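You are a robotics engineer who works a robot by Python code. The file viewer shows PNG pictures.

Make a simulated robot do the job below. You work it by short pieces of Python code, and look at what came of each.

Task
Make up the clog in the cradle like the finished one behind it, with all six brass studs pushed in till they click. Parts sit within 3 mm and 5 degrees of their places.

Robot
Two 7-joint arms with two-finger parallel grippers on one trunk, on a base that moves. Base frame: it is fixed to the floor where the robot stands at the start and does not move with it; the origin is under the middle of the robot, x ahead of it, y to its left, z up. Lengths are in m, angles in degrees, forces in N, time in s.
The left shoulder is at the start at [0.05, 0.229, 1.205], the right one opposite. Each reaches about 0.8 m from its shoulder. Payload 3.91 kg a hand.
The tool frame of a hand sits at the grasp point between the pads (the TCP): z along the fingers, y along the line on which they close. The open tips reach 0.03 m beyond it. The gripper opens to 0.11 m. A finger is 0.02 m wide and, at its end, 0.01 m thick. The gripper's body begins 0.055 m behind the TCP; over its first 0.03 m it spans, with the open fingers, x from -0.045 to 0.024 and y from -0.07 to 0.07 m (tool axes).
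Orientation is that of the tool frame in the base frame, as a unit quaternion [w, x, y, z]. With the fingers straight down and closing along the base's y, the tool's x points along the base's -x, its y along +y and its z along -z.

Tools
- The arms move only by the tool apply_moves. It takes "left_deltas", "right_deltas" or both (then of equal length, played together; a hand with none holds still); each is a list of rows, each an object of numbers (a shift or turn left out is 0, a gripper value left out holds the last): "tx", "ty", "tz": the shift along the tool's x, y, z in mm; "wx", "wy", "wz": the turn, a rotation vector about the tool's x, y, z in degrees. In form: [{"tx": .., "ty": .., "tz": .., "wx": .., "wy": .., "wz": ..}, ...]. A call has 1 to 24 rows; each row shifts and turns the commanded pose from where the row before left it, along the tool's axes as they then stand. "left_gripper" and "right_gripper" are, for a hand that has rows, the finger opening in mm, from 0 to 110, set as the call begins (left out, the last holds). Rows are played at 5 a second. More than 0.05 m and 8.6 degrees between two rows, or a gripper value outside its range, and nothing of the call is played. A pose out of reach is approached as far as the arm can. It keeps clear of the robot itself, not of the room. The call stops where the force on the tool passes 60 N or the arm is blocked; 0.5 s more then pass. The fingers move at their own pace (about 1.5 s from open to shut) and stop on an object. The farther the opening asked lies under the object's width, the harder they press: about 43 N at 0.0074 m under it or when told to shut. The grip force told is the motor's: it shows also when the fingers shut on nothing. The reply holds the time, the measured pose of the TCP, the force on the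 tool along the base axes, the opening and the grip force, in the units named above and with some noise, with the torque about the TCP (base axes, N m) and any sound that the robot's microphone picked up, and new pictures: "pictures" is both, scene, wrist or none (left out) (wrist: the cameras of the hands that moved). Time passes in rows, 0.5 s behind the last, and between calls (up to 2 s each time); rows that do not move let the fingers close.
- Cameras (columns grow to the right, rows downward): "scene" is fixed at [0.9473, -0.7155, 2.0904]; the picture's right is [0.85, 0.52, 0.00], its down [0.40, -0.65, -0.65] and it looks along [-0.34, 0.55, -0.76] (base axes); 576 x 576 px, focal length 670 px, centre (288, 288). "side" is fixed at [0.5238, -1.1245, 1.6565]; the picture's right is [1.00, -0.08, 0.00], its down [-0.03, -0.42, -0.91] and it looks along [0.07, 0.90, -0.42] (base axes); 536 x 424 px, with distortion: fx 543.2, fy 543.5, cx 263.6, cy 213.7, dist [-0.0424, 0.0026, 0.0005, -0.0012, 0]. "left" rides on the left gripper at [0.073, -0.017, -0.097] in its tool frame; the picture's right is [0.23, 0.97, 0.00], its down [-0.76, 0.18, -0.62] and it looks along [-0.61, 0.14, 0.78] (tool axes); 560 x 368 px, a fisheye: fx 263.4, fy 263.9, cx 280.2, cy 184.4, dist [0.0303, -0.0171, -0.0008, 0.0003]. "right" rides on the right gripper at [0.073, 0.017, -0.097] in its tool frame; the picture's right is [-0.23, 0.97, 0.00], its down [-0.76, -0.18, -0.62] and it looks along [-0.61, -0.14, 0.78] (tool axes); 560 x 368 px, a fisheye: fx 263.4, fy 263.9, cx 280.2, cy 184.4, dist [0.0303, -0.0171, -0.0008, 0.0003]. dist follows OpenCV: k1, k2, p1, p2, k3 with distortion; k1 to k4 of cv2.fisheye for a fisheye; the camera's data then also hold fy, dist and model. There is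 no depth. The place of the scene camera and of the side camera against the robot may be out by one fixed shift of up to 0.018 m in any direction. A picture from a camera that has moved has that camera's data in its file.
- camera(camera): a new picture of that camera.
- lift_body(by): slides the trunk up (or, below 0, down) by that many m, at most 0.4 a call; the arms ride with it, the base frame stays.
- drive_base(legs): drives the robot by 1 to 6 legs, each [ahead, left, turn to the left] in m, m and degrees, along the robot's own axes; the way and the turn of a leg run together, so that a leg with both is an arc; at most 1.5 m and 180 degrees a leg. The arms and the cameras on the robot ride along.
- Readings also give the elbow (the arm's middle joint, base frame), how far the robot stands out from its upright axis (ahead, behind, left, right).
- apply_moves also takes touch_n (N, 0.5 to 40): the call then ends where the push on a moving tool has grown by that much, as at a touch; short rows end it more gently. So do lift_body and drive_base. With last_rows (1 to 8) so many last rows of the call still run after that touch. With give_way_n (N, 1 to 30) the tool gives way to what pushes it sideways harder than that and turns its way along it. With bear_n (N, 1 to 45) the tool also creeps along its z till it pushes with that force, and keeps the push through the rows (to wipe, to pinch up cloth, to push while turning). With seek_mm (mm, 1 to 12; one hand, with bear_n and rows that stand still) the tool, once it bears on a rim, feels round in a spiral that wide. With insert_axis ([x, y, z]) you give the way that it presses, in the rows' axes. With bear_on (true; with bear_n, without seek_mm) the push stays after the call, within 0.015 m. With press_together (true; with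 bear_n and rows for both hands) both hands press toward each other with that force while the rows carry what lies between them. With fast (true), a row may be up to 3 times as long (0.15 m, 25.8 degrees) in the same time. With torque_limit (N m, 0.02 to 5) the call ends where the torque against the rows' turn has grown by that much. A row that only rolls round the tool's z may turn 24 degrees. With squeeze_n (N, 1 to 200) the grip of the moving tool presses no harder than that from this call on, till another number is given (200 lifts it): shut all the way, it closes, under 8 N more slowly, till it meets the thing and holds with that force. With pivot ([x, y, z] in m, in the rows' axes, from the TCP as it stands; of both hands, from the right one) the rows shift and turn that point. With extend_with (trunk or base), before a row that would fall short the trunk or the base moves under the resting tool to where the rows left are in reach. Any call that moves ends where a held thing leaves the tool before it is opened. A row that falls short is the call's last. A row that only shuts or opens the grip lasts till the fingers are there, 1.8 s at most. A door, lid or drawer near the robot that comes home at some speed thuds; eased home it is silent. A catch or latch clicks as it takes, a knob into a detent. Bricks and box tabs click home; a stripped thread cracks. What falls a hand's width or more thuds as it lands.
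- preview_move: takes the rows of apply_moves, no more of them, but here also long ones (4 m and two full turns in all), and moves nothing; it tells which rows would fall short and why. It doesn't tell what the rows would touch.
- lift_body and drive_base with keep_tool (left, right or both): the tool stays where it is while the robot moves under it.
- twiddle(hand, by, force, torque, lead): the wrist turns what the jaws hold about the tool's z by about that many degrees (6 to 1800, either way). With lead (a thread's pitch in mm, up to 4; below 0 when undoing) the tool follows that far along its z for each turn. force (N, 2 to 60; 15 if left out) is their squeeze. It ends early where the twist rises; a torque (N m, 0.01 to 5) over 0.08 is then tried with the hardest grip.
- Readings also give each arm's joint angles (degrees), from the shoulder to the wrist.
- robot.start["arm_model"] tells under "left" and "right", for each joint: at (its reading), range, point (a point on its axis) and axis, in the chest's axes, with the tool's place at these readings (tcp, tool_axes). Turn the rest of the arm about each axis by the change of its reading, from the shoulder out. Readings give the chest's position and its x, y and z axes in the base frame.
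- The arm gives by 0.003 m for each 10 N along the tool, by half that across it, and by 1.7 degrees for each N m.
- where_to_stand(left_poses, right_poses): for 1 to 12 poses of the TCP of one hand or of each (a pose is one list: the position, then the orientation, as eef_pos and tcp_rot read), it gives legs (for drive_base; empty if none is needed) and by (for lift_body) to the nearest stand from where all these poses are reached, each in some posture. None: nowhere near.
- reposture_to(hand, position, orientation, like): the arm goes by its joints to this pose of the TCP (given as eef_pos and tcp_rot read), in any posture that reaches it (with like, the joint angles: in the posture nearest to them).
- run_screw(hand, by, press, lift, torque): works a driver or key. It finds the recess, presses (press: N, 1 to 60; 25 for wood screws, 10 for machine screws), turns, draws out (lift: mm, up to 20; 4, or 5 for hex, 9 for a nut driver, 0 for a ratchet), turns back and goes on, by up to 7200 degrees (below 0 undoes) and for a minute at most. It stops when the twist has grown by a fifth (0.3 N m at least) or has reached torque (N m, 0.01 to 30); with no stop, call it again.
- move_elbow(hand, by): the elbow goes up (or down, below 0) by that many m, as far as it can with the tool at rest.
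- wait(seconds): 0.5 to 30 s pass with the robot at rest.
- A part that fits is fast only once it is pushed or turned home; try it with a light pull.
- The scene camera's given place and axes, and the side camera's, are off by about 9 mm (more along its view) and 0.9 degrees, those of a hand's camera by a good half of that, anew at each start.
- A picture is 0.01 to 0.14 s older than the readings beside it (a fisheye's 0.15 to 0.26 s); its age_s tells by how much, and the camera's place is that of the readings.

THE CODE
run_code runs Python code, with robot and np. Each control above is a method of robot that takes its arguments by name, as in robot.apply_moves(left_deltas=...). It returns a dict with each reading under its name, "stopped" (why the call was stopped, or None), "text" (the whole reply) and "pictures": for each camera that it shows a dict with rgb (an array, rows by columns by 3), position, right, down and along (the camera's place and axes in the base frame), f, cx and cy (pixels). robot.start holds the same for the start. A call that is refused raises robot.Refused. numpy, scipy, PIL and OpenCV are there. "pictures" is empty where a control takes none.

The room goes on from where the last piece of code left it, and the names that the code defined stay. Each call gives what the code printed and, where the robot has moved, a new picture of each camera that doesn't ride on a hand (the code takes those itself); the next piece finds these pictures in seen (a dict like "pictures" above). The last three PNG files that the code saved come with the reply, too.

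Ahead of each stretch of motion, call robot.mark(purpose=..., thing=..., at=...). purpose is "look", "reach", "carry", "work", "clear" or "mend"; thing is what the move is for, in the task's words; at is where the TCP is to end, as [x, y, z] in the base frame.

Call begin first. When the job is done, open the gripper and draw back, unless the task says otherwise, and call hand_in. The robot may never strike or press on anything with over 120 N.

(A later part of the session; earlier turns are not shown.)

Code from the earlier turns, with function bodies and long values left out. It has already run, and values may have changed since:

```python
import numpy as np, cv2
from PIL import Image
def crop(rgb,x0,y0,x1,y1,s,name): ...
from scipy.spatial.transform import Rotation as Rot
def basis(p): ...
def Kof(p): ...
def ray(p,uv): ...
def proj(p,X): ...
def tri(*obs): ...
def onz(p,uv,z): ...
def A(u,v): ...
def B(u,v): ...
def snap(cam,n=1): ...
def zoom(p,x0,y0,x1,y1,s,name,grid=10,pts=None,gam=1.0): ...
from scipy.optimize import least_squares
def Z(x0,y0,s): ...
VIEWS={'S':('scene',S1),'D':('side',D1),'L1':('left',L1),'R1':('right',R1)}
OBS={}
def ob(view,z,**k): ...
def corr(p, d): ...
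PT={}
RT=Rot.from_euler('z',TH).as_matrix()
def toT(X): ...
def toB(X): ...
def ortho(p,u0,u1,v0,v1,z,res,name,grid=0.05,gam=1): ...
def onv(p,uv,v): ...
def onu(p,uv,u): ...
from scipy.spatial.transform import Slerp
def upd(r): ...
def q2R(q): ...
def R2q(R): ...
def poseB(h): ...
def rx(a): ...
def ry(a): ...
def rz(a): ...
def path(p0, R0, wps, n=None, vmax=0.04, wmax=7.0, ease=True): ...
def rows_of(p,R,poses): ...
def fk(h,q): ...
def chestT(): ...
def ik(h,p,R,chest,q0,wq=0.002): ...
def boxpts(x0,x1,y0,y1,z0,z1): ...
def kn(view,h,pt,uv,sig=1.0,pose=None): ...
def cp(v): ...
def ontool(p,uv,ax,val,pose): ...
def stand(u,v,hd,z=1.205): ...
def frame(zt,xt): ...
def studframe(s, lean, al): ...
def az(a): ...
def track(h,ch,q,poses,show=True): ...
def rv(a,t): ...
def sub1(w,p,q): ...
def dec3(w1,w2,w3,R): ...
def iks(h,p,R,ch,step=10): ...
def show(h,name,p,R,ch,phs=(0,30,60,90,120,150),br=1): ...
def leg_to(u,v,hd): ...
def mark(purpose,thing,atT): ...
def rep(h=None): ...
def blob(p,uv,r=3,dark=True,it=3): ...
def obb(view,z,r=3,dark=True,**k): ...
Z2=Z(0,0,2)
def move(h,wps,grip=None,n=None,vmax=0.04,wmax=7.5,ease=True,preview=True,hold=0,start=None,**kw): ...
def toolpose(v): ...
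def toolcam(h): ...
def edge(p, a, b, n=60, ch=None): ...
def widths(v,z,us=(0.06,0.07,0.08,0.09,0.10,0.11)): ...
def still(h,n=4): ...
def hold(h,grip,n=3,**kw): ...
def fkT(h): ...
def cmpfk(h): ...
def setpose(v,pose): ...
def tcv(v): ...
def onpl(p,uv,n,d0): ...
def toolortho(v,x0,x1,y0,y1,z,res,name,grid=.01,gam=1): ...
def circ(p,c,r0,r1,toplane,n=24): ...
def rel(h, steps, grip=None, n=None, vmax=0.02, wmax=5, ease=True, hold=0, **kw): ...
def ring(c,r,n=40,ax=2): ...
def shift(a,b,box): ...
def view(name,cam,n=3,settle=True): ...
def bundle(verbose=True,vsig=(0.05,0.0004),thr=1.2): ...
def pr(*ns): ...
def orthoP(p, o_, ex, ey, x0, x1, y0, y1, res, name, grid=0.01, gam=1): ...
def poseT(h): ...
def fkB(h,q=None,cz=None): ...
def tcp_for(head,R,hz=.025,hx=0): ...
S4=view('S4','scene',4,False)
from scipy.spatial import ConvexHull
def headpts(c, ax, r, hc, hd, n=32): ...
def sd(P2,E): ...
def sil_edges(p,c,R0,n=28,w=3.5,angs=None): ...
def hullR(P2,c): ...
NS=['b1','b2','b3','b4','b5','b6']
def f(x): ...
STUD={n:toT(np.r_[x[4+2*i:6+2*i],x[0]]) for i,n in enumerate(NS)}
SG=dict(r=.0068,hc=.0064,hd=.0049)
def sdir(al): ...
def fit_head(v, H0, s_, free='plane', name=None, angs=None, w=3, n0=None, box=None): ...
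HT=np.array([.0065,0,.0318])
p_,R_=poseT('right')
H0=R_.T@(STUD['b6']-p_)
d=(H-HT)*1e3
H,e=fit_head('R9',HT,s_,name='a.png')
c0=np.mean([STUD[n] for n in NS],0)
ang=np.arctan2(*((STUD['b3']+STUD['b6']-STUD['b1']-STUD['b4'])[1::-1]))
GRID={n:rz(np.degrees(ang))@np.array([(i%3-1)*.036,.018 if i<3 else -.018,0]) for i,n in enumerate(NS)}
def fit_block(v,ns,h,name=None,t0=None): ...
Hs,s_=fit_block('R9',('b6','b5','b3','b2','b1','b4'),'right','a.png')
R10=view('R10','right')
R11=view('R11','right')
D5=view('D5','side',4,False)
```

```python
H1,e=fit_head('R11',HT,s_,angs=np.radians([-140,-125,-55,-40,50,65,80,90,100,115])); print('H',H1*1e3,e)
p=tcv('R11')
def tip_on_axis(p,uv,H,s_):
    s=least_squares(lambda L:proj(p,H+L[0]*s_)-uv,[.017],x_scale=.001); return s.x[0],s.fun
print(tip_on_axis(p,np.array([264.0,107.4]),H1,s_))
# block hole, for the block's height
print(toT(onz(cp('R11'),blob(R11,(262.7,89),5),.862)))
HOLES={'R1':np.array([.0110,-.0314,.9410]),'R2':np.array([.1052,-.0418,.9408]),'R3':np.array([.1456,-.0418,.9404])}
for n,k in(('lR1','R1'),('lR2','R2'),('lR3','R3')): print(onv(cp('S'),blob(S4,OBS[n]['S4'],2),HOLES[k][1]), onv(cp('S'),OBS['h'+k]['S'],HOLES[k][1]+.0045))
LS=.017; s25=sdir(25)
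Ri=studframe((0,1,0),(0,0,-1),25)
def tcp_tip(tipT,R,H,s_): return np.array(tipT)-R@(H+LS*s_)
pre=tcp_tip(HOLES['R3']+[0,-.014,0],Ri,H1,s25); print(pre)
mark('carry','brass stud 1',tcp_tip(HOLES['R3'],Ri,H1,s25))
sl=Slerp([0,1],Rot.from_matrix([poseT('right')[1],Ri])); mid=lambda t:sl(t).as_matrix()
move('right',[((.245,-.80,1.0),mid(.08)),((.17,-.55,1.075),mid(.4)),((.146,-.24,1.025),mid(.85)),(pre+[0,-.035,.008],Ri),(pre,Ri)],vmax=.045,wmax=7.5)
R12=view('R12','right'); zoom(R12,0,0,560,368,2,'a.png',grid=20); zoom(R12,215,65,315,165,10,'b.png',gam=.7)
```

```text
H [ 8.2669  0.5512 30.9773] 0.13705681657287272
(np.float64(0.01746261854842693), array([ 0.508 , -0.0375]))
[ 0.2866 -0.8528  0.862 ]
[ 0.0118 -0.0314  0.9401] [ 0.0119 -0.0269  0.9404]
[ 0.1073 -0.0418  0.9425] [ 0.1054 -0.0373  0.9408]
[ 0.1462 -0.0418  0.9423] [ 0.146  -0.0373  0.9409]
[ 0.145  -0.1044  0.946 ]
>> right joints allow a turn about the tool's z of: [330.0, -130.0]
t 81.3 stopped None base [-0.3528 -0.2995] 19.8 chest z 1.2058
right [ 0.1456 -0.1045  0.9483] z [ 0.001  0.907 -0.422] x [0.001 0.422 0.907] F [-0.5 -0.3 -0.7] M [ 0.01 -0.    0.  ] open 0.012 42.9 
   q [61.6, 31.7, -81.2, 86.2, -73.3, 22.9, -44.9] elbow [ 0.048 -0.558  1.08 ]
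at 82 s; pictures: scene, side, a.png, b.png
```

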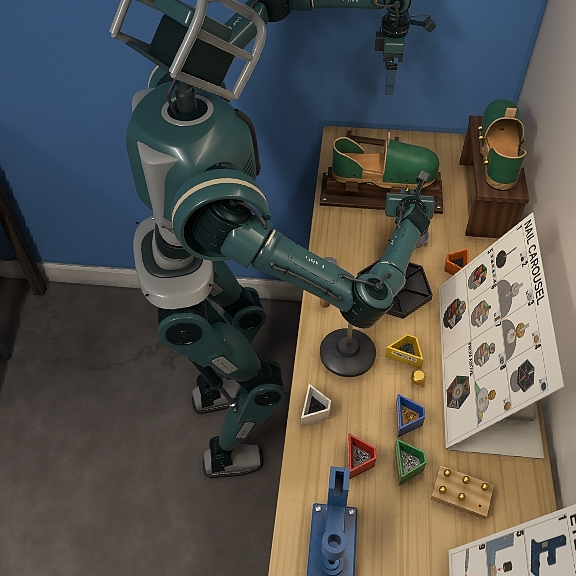

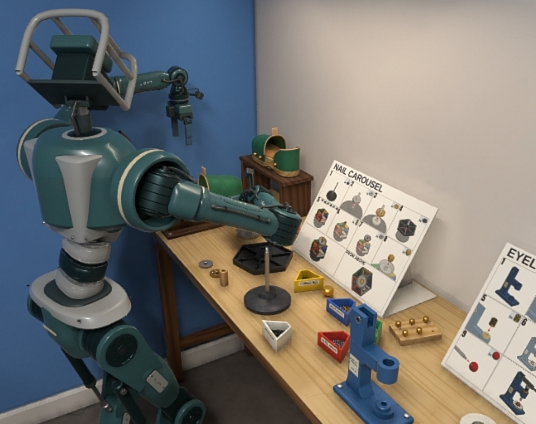

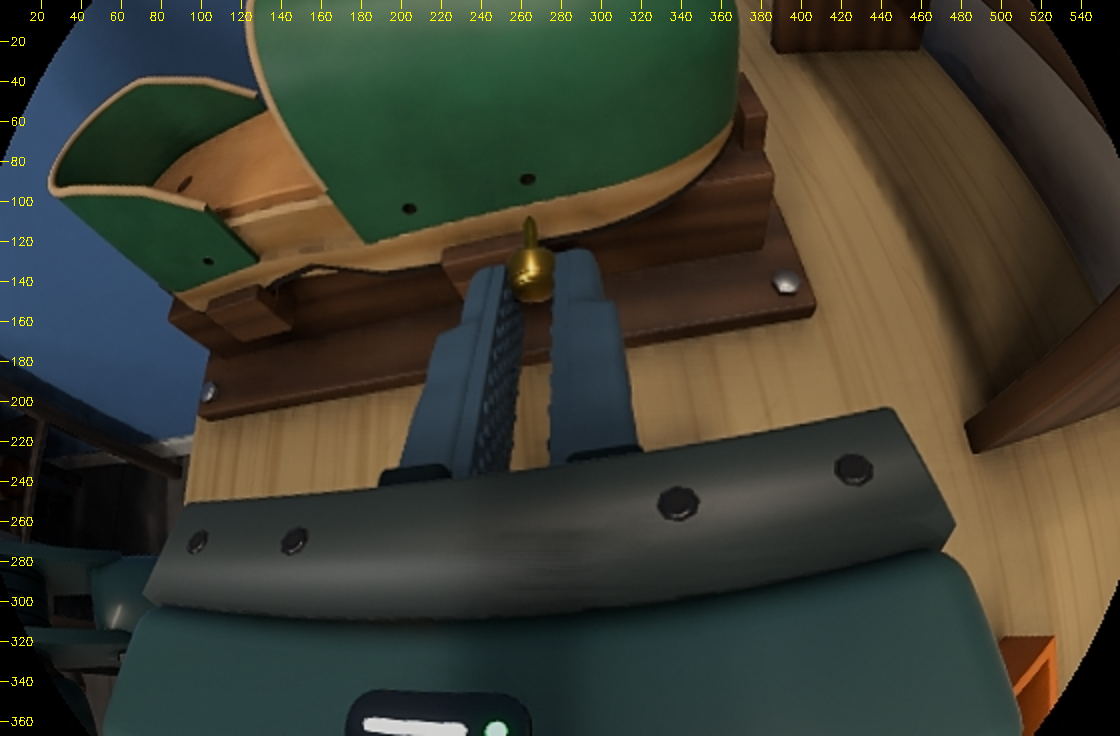

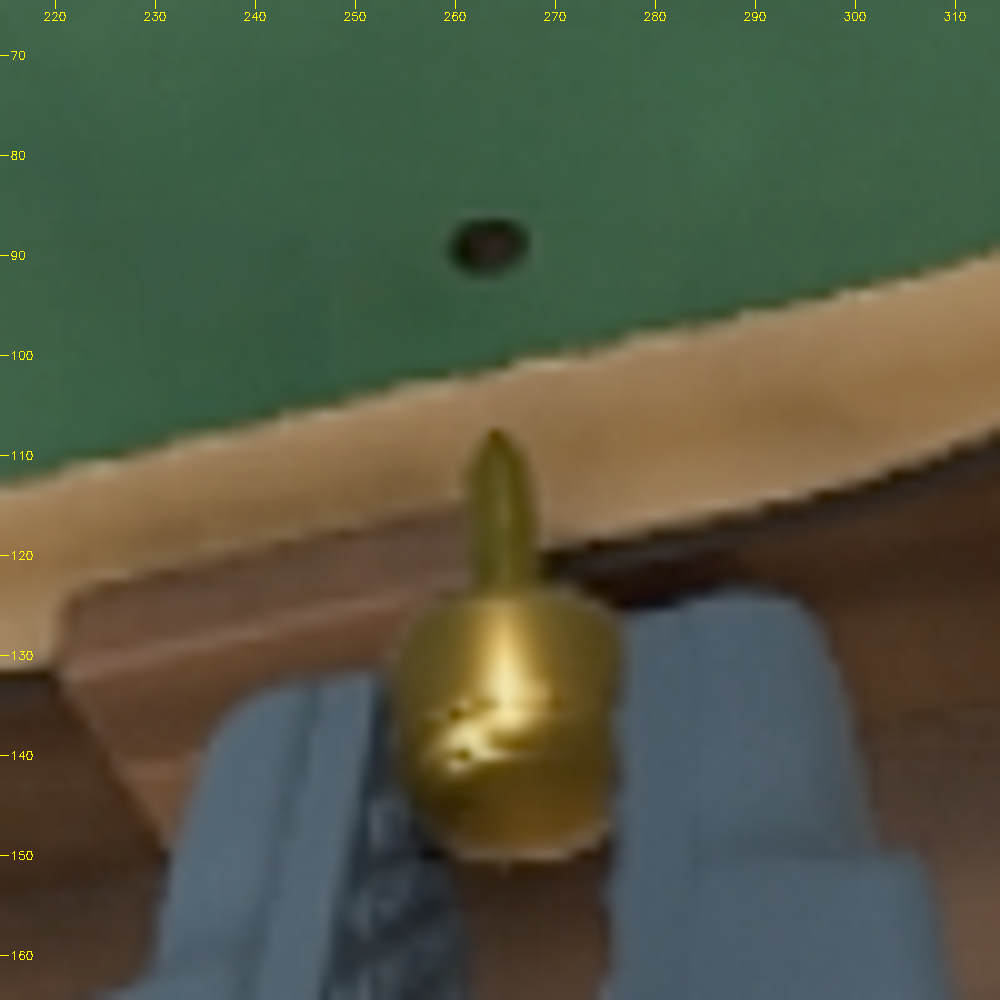

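```python
mark('carry','brass stud 1',tcp_tip(HOLES['R3'],Ri,H1,s25))
r=upd(robot.move_elbow(hand='right',by=0.07)); print([l for l in r['text'].split('\n') if 'elbow' in l or 'stop' in l]); rep('right')
R13=view('R13','right'); zoom(R13,215,65,315,165,10,'b.png',gam=.7)
for v in('R12','R13'):
    for n,k in(('lR1','R1'),('lR2','R2'),('lR3','R3')):
        OBS[n][v]=tuple(blob(VIEWS[v][1],proj(cp(v),toB(HOLES[k])),5 if k!='R1' else 3,it=5)); print(v,k,OBS[n][v],onv(cp(v),OBS[n][v],HOLES[k][1]))
    obb(v,Z2,r=7,dark=False,scrFR=(786,283))
for n in('lR1','lR2','lR3'): OBS[n]['S4']=tuple(blob(S4,OBS[n]['S4'],2))
bundle(); pr('lR1','lR2','lR3','hR1','hR2','hR3','scrFR','rod')
```

```text
['left_elbow: [0.1233, 0.6065, 1.2919]', 'right_elbow: [0.6878, 0.0703, 1.1446]']
t 83.3 stopped None base [-0.3528 -0.2995] 19.8 chest z 1.2035
right [ 0.1459 -0.1044  0.9478] z [ 0.     0.906 -0.424] x [-0.001  0.424  0.906] F [-0.3 -0.3  0.6] M [-0.01 -0.    0.01] open 0.012 43.2 
   q [78.8, 30.8, -106.1, 86.3, -26.1, 11.2, -77.6] elbow [ 0.072 -0.544  1.145]
R12 R1 (np.float64(103.5602889885401), np.float64(130.18161434977577)) [ 0.0116 -0.0314  0.9419]
R12 R2 (np.float64(203.98169456066944), np.float64(103.82217573221757)) [ 0.1076 -0.0418  0.944 ]
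R12 R3 (np.float64(263.1679104477612), np.float64(89.04328358208954)) [ 0.147  -0.0418  0.9438]
R13 R1 (np.float64(103.08655482616095), np.float64(129.8050085096037)) [ 0.0116 -0.0314  0.9426]
R13 R2 (np.float64(203.31056160938812), np.float64(103.23575020955576)) [ 0.1074 -0.0418  0.9449]
R13 R3 (np.float64(262.3658968058968), np.float64(88.29847665847664)) [ 0.1465 -0.0418  0.9449]
scene [-0.3426  0.1649  0.9835] [10.2231 10.8604 -0.4513]
side [0.4607 0.311  1.0001] [6.4533 5.1346 4.201 ]
left [0.0466 0.152  0.36  ] [ 1.2311 -5.1156 -9.5933]
right [-0.4215 -0.0188 -0.5054] [ 6.6146  0.8531 -0.1837]
[('D', 'cardB', [-1.3, -0.2]), ('L1', 'hub', [-0.2, 1.2]), ('L1', 'htR', [0.2, 1.3]), ('L1', 'hhL', [1.7, -0.6]), ('R2', 'brass', [-0.4, -1.2]), ('R2', 'htR', [-0.0, -1.3]), ('L4', 'known', [-1.0, 1.3]), ('R4', 'known', [-1.5, -0.5]), ('R8', 'known', [1.0, 0.6]), ('R8', 'known', [-1.9, 0.2])]
{'L1': [0.9, -0.2, 0.4], 'R1': [0.6, 0.1, -0.5], 'L2': [-0.0, 0.0, -0.2], 'R2': [-0.1, -0.1, -0.1], 'L3': [0.5, 1.5, -1.5], 'L4': [0.8, 2.3, -2.7], 'L5': [0.6, -0.0, -0.0], 'L6': [0.0, 0.0, -0.0], 'L7': [-1.0, 0.3, -0.7], 'L12': [0.1, -0.1, -0.1], 'L13': [0.2, -0.2, 0.1], 'L14': [-0.3, 0.2, 0.1], 'L16': [0.1, 0.0, -0.1], 'R4': [0.1, 0.2, -0.1], 'R6': [-0.1, -0.0, -0.0], 'R8': [0.2, -0.4, -0.0], 'R12': [-0.3, -0.1, 0.0], 'R13': [0.2, 0.4, 0.1]}
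lR1 [ 12.  -32.  942.5]
lR2 [107.3 -41.9 944.3]
lR3 [146.4 -40.6 943. ]
hR1 [ 11.3 -28.3 942.1]
hR2 [105.6 -36.9 941.8]
hR3 [146.1 -36.4 941. ]
scrFR [238.3 -46.4 863.4]
rod [  24.9 -524.4 1008.2]
at 84 s; pictures: scene, side, b.png
```

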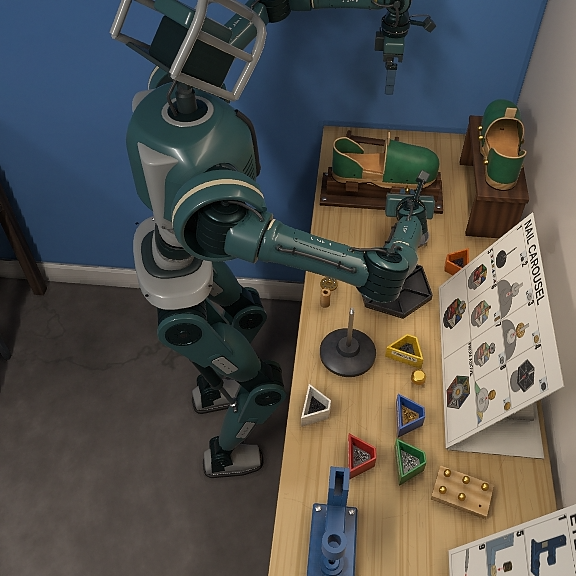

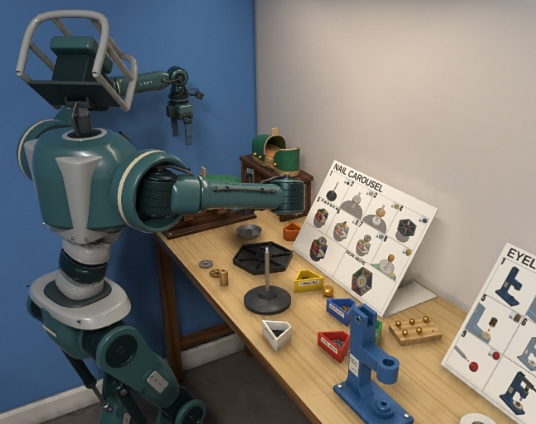

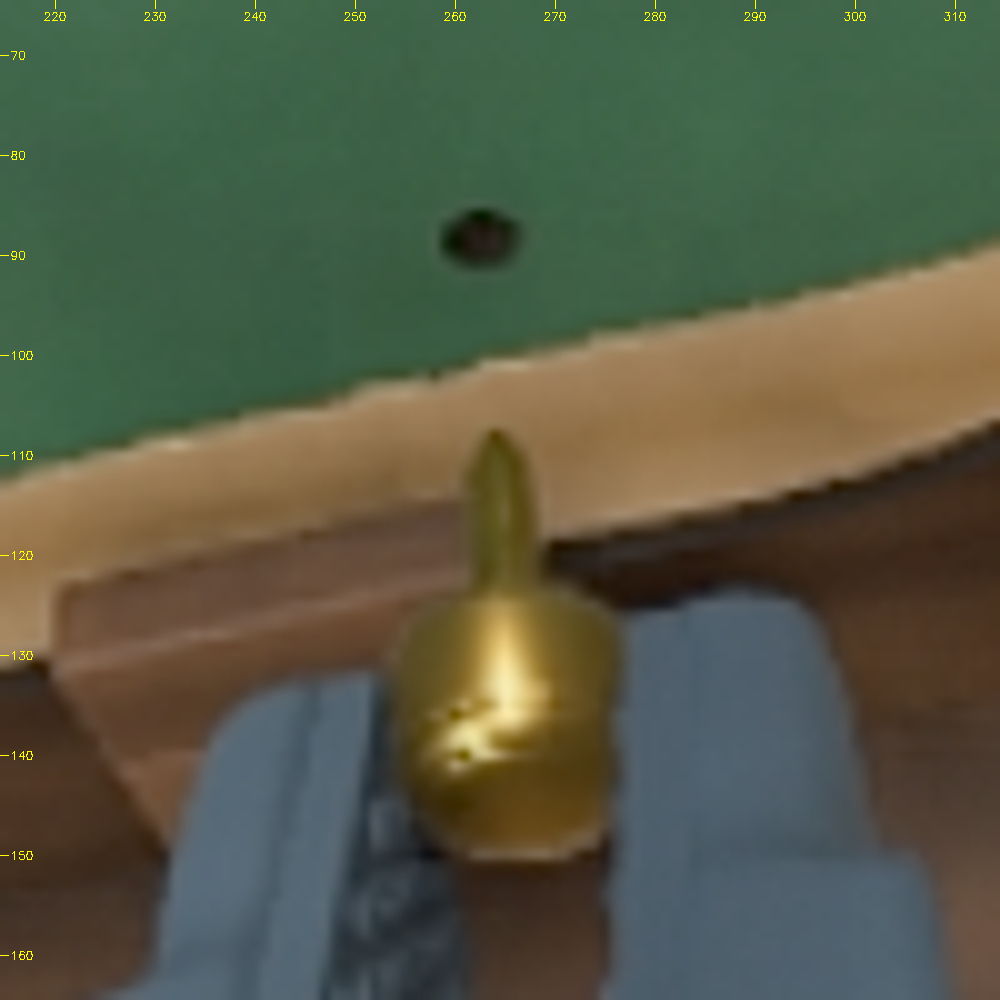

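```python
zoom(R13,60,50,380,180,4,'a.png',gam=.6,grid=20)
ims=[orthoP(cp(v),(0,-.0418,0),(1,0,0),(0,0,1),-.02,.23,.91,.965,.0002,None,gam=.7) for v in('R13',)]
S5=view('S5','scene',6,False); D5=view('D5','side',6,False)
for v in('S5','S','D5','D'): ims.append(orthoP(cp(v),(0,-.0418,0),(1,0,0),(0,0,1),-.02,.23,.91,.965,.0002,None,gam=.8))
ims[3]=orthoP(cp('S4'),(0,-.0418,0),(1,0,0),(0,0,1),-.02,.23,.91,.965,.0002,None,gam=.8)
Image.fromarray(np.vstack([ims[0],ims[3],ims[2]])).save('b.png')
zoom(R13,190,75,280,115,14,'c.png',gam=.45)
```

```text
at 84 s; pictures: a.png, b.png, c.png
```

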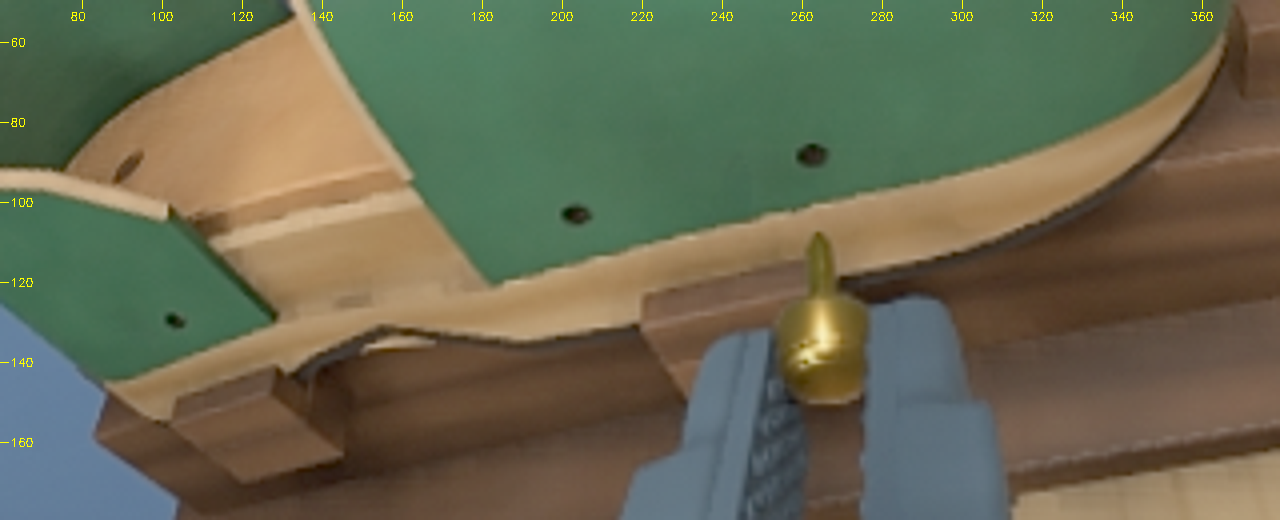

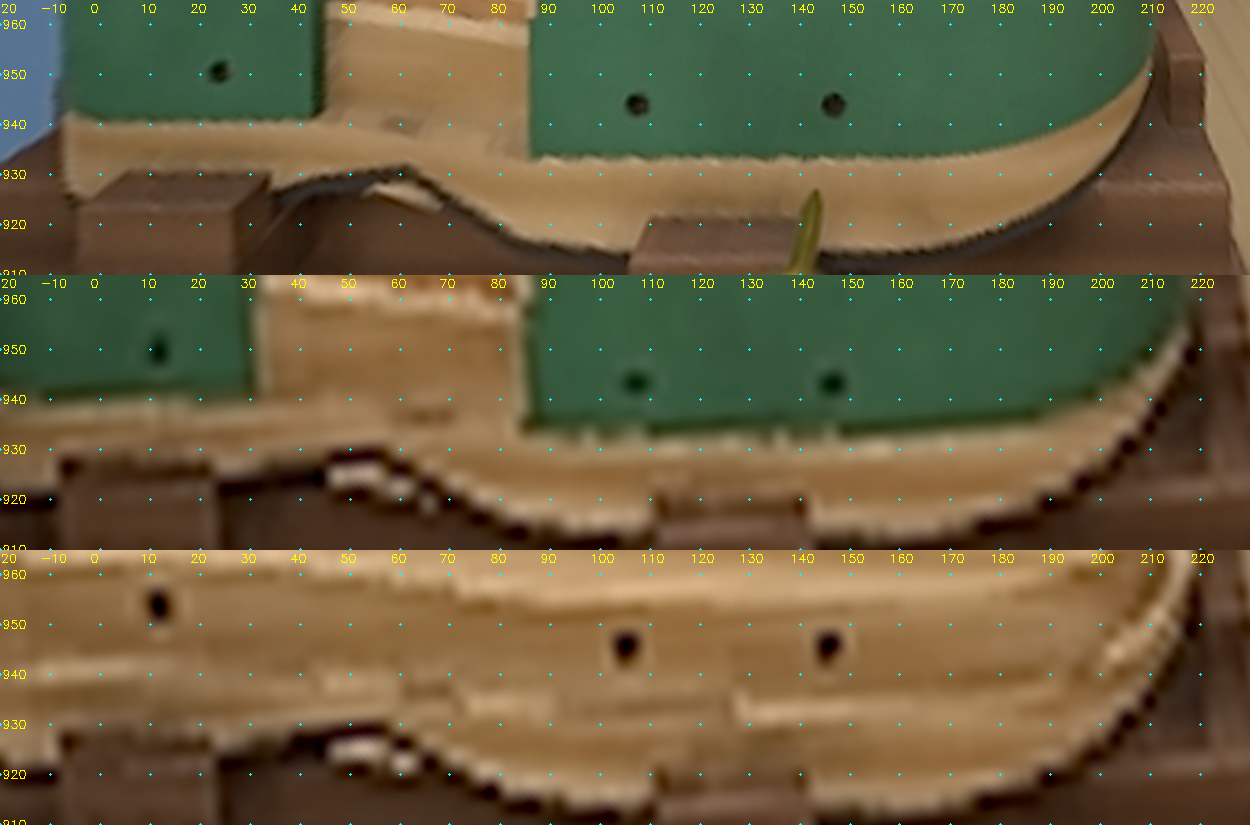

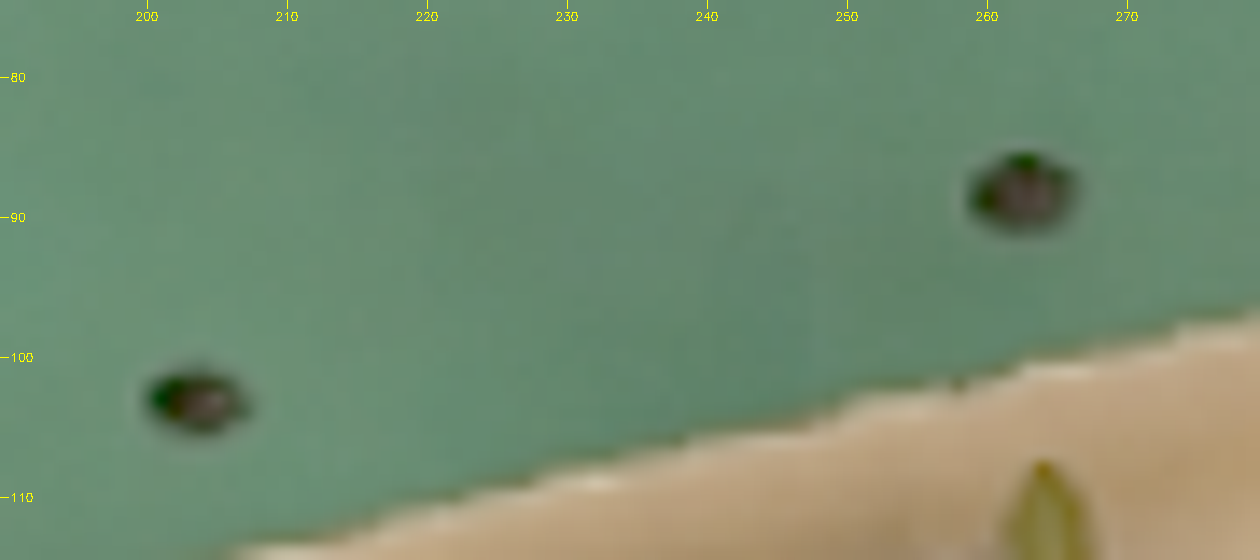

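```python
def hole_tool(v,uv,vplane):
    pb,Rb=toolpose(v); p_=toT(pb); R_=RT.T@Rb; n=R_.T@[0,1,0]; return onpl(tcv(v),uv,n,vplane-p_[1]),R_
p=tcv('R13'); tipuv=np.array([264.0,107.3])
H1=np.array([.0080,.0004,.0313]); tip=H1+.0175*s25; print(proj(p,tip))
tip=onpl(p,tipuv,np.array([s25[2],0,-s25[0]]),np.array([s25[2],0,-s25[0]])@H1); print('tip',tip*1e3)
hole,R_=hole_tool('R13',OBS['lR3']['R13'],-.0402); d=R_@(hole-tip)*1e3; print('to go in table axes',d)
a=R_.T@np.array([d[0],d[1]*.5,d[2]]); b=R_.T@np.array([d[0],d[1]-2,d[2]])
rel('right',[tuple(a),tuple(b)],vmax=.006)
R14=view('R14','right'); zoom(R14,235,80,295,140,16,'a.png',gam=.6)
uv=blob(R14,(264,104),4); hole,R_=hole_tool('R14',uv,-.0402); print(uv,R_@(hole-tip)*1e3)
uv2=blob(R14,proj(cp('R14'),PT['lR2']),5); print(uv2,(hole-hole_tool('R14',uv2,-.0405)[0])@R_.T*1e3)
```

```text
[264.4836 107.4585]
tip [15.4853  0.1184 47.3522]
to go in table axes [ 0.1579 14.7746  1.6925]
>> right joints allow a turn about the tool's z of: [330.0, -130.0]
t 85.1 stopped None base [-0.3528 -0.2995] 19.8 chest z 1.2036
right [ 0.1464 -0.0928  0.9472] z [-0.001  0.906 -0.424] x [0.002 0.424 0.906] F [-0.9  0.5 -0.6] M [ 0.01 -0.03  0.01] open 0.012 42.9 
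   q [78.8, 28.7, -106.1, 84.4, -26.1, 11.2, -76.8] elbow [ 0.069 -0.534  1.146]
[262.1209 102.3263] [-0.6547  3.1487  1.2492]
[200.7167 117.3895] [39.6137  0.3    -0.3808]
at 86 s; pictures: scene, side, a.png
```

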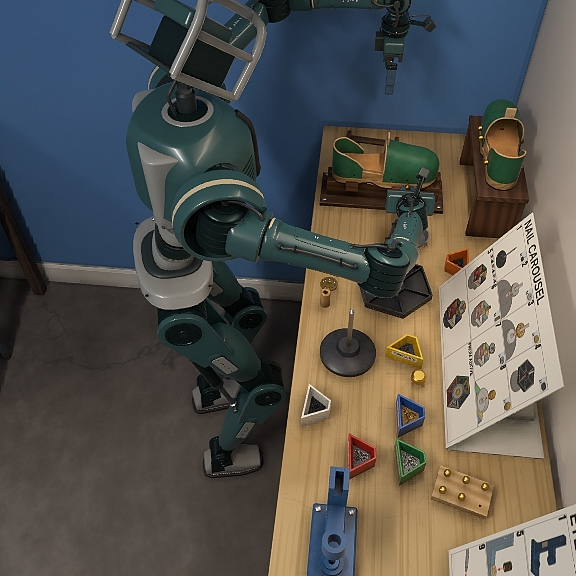

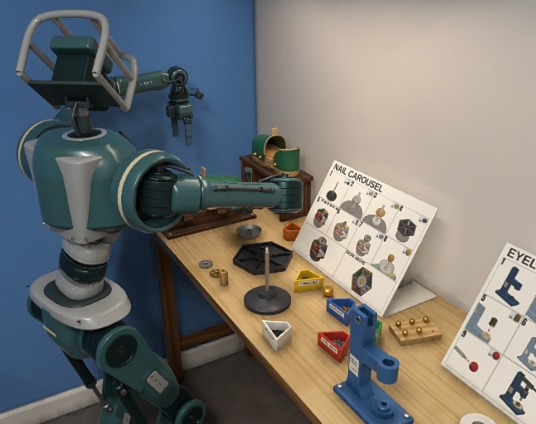

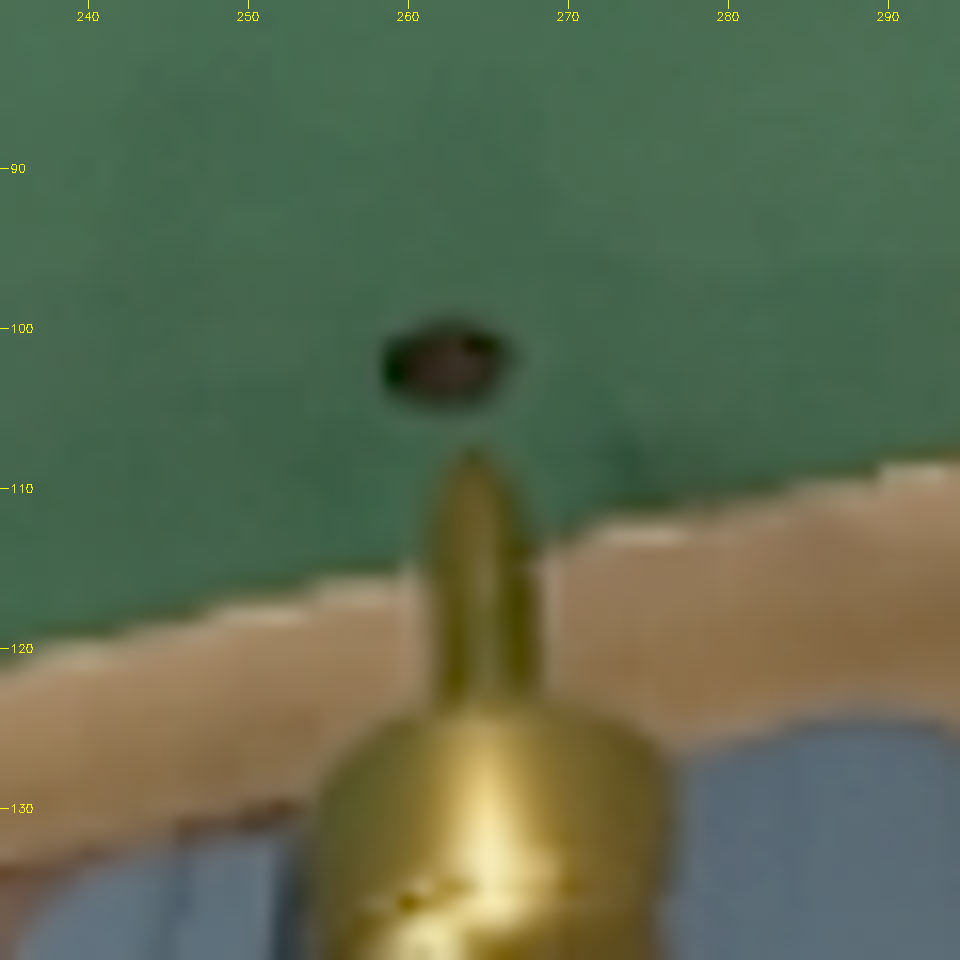

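```python
def relT(h,steps,**kw):
    R_=poseT(h)[1]; return rel(h,[tuple(R_.T@np.array(s,float)) for s in steps],**kw)
mark('work','brass stud 1',tcp_tip(HOLES['R3']+[0,.018,.002],Ri,H1,s25))
P0=poseT('right')[0]
relT('right',[(-.65,1.0,1.25),(-.65,3,1.25),(-.65,11,1.25)],n=8,ease=False,touch_n=4,vmax=.0015)
R15=view('R15','right'); rep('right'); print((poseT('right')[0]-P0)*1e3); zoom(R15,235,90,295,150,16,'a.png',gam=.6)
```

```text
>> right joints allow a turn about the tool's z of: [330.0, -130.0]
t 87.6 stopped None base [-0.3528 -0.2995] 19.8 chest z 1.2036
right [ 0.1451 -0.0813  0.9501] z [-0.     0.906 -0.423] x [-0.001  0.423  0.906] F [-0.9 -0.9 -0.4] M [-0.02  0.01  0.04] open 0.012 43.3 
   q [79.4, 26.8, -106.5, 83.3, -26.0, 10.6, -76.0] elbow [ 0.071 -0.522  1.144]
t 88.1 stopped None base [-0.3528 -0.2995] 19.8 chest z 1.2036
right [ 0.1447 -0.0814  0.9492] z [-0.001  0.906 -0.424] x [0.001 0.424 0.906] F [0.7 0.4 0.4] M [0.04 0.02 0.  ] open 0.012 43.4 
   q [79.3, 26.8, -106.5, 83.3, -26.0, 10.6, -76.0] elbow [ 0.071 -0.522  1.144]
[-1.9956 11.3631  1.8827]
at 88 s; pictures: scene, side, a.png
```

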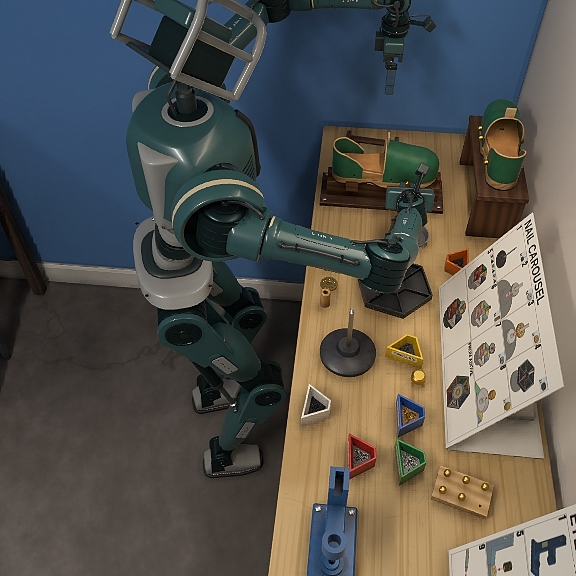

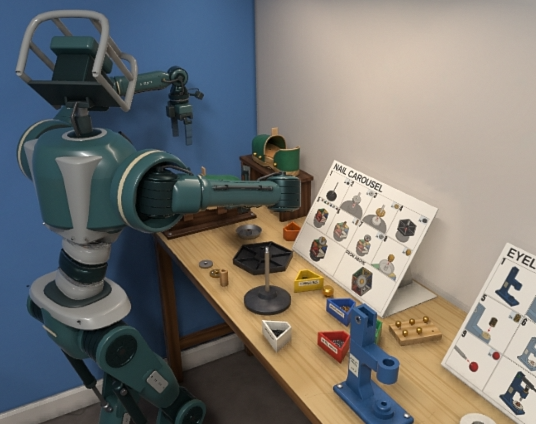

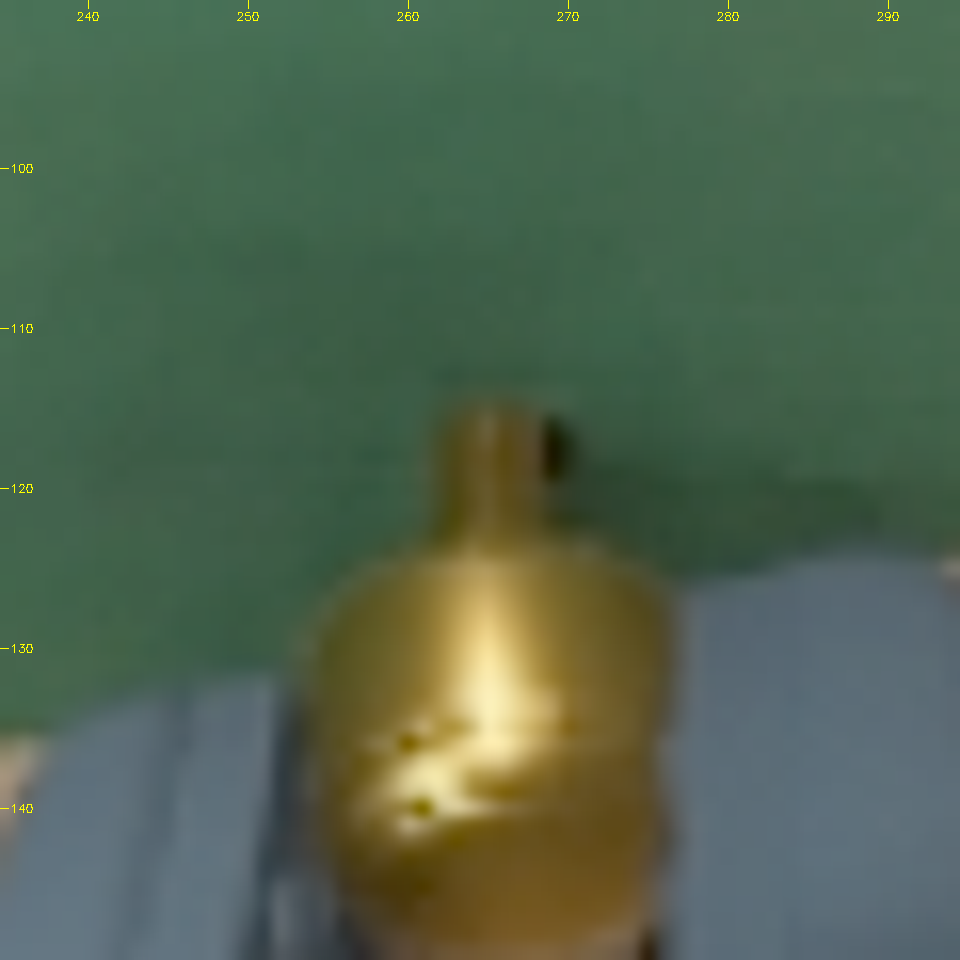

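```python
P1=poseT('right')[0]
relT('right',[(.5,2,0),(.5,16,0)],n=11,ease=False,touch_n=25,vmax=.0015)
R16=view('R16','right'); rep('right'); print((poseT('right')[0]-P1)*1e3); zoom(R16,225,90,305,170,12,'a.png',gam=.6)
```

```text
>> right joints allow a turn about the tool's z of: [320.0, -130.0]
>> heard: snap
t 90.5 stopped None base [-0.3529 -0.2997] 19.7 chest z 1.2038
right [ 0.1457 -0.0699  0.9489] z [-0.005  0.903 -0.43 ] x [-0.002  0.43   0.903] F [ -2.6 -10.8  -0.9] M [-0.12  0.    0.13] open 0.012 43.3 
   q [79.7, 24.5, -106.9, 81.0, -26.0, 11.1, -75.2] elbow [ 0.071 -0.511  1.146]
t 91.0 stopped None base [-0.3529 -0.2996] 19.7 chest z 1.2038
right [ 0.1453 -0.0702  0.9484] z [-0.005  0.902 -0.432] x [0.001 0.432 0.902] F [ -2.  -11.7  -0.3] M [-0.16  0.02  0.08] open 0.012 42.8 
   q [79.8, 24.5, -107.1, 81.1, -25.9, 11.0, -75.0] elbow [ 0.074 -0.507  1.149]
[ 0.5434 11.2835 -0.7947]
at 91 s; pictures: scene, side, a.png
```

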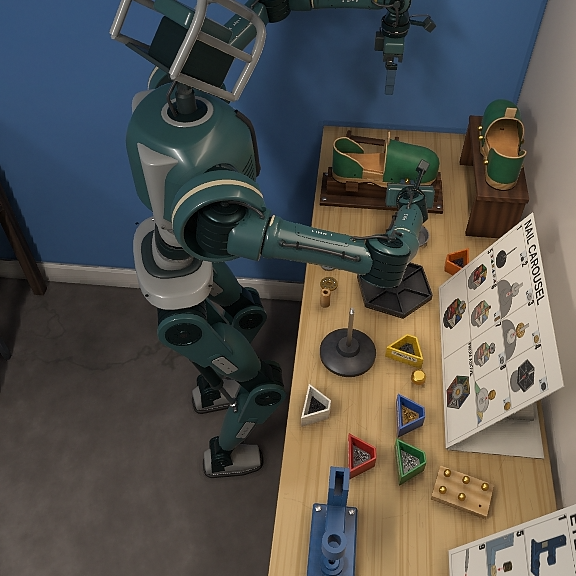

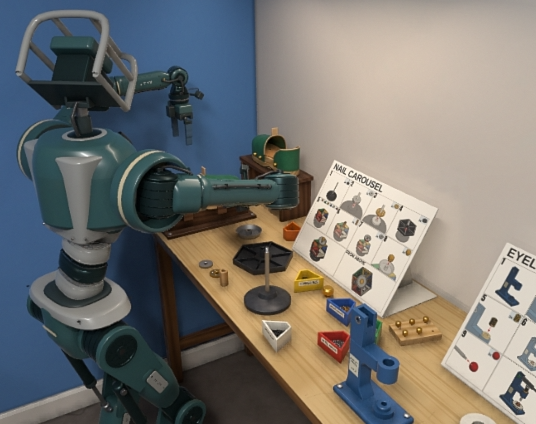

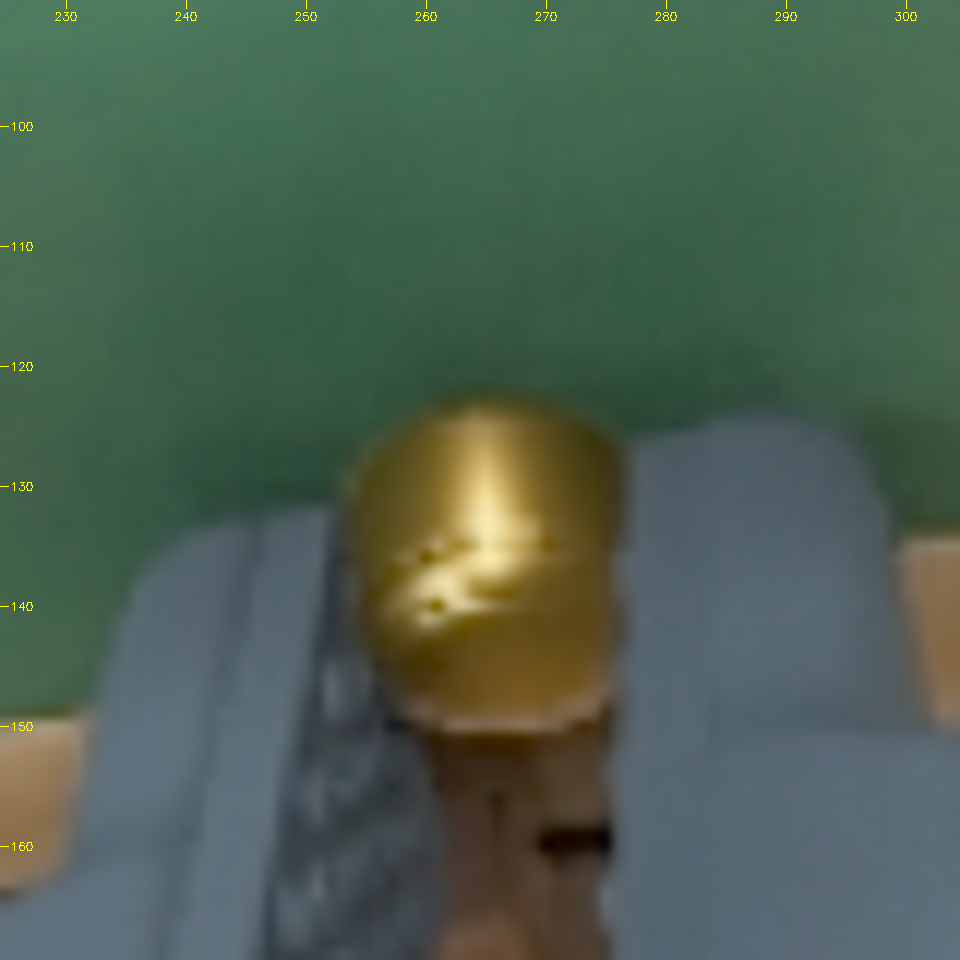

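```python
P2=poseT('right')[0]
relT('right',[(0,-6.3,0)],n=3,ease=False,hold=3)
print((poseT('right')[0]-P2)*1e3)
```

```text
>> right joints allow a turn about the tool's z of: [320.0, -130.0]
t 92.3 stopped None base [-0.3528 -0.2995] 19.8 chest z 1.2036
right [ 0.1462 -0.0714  0.9485] z [-0.     0.905 -0.426] x [0.    0.426 0.905] F [-0.6 -0.6 -2.4] M [-0.06  0.02  0.07] open 0.012 43.5 
   q [79.3, 24.9, -106.5, 81.3, -26.1, 10.8, -75.4] elbow [ 0.074 -0.51   1.146]
[ 0.9708 -1.286   0.1147]
at 92 s; pictures: scene, side
```

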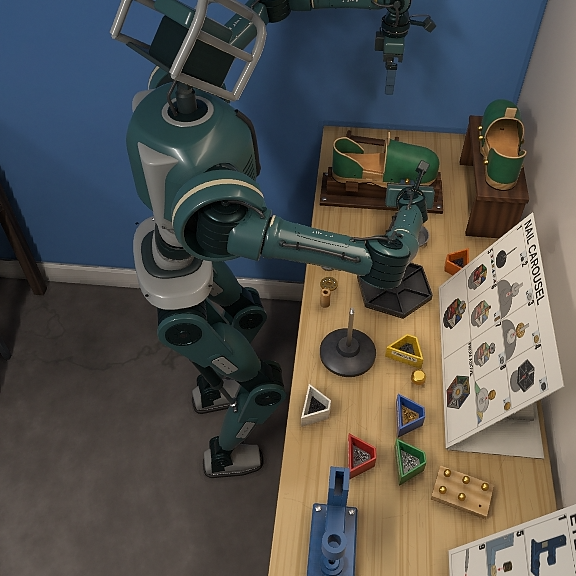

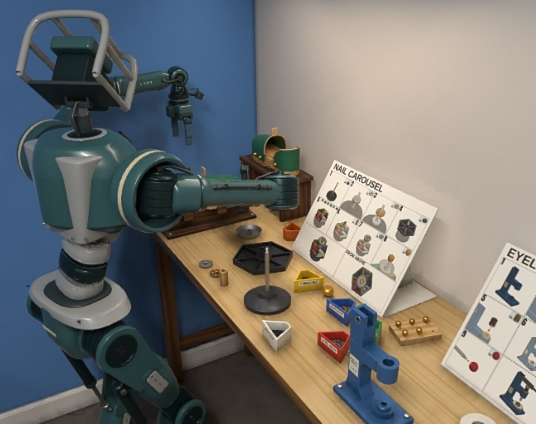

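```python
relT('right',[(0,-2.2,0)],n=2,ease=False,hold=3)
print((poseT('right')[0]-P2)*1e3)
R17=view('R17','right'); zoom(R17,225,90,305,170,12,'a.png',gam=.6)
print('clog shift px',shift(R16,R17,(180,110,230,160)),'cradle',shift(R16,R17,(370,120,420,190)))
```

```text
>> right joints allow a turn about the tool's z of: [330.0, -130.0]
t 93.4 stopped None base [-0.3528 -0.2995] 19.8 chest z 1.2035
right [ 0.1461 -0.0735  0.9491] z [ 0.003  0.905 -0.425] x [0.003 0.425 0.905] F [-1.2  2.3 -2.4] M [-0.09  0.01 -0.08] open 0.012 42.5 
   q [79.5, 25.3, -106.7, 81.9, -26.1, 10.4, -75.2] elbow [ 0.071 -0.512  1.148]
[ 0.8527 -3.3033  0.7306]
clog shift px [-0.612  -0.0705] cradle [-0.5617 -2.5639]
at 94 s; pictures: scene, side, a.png
```

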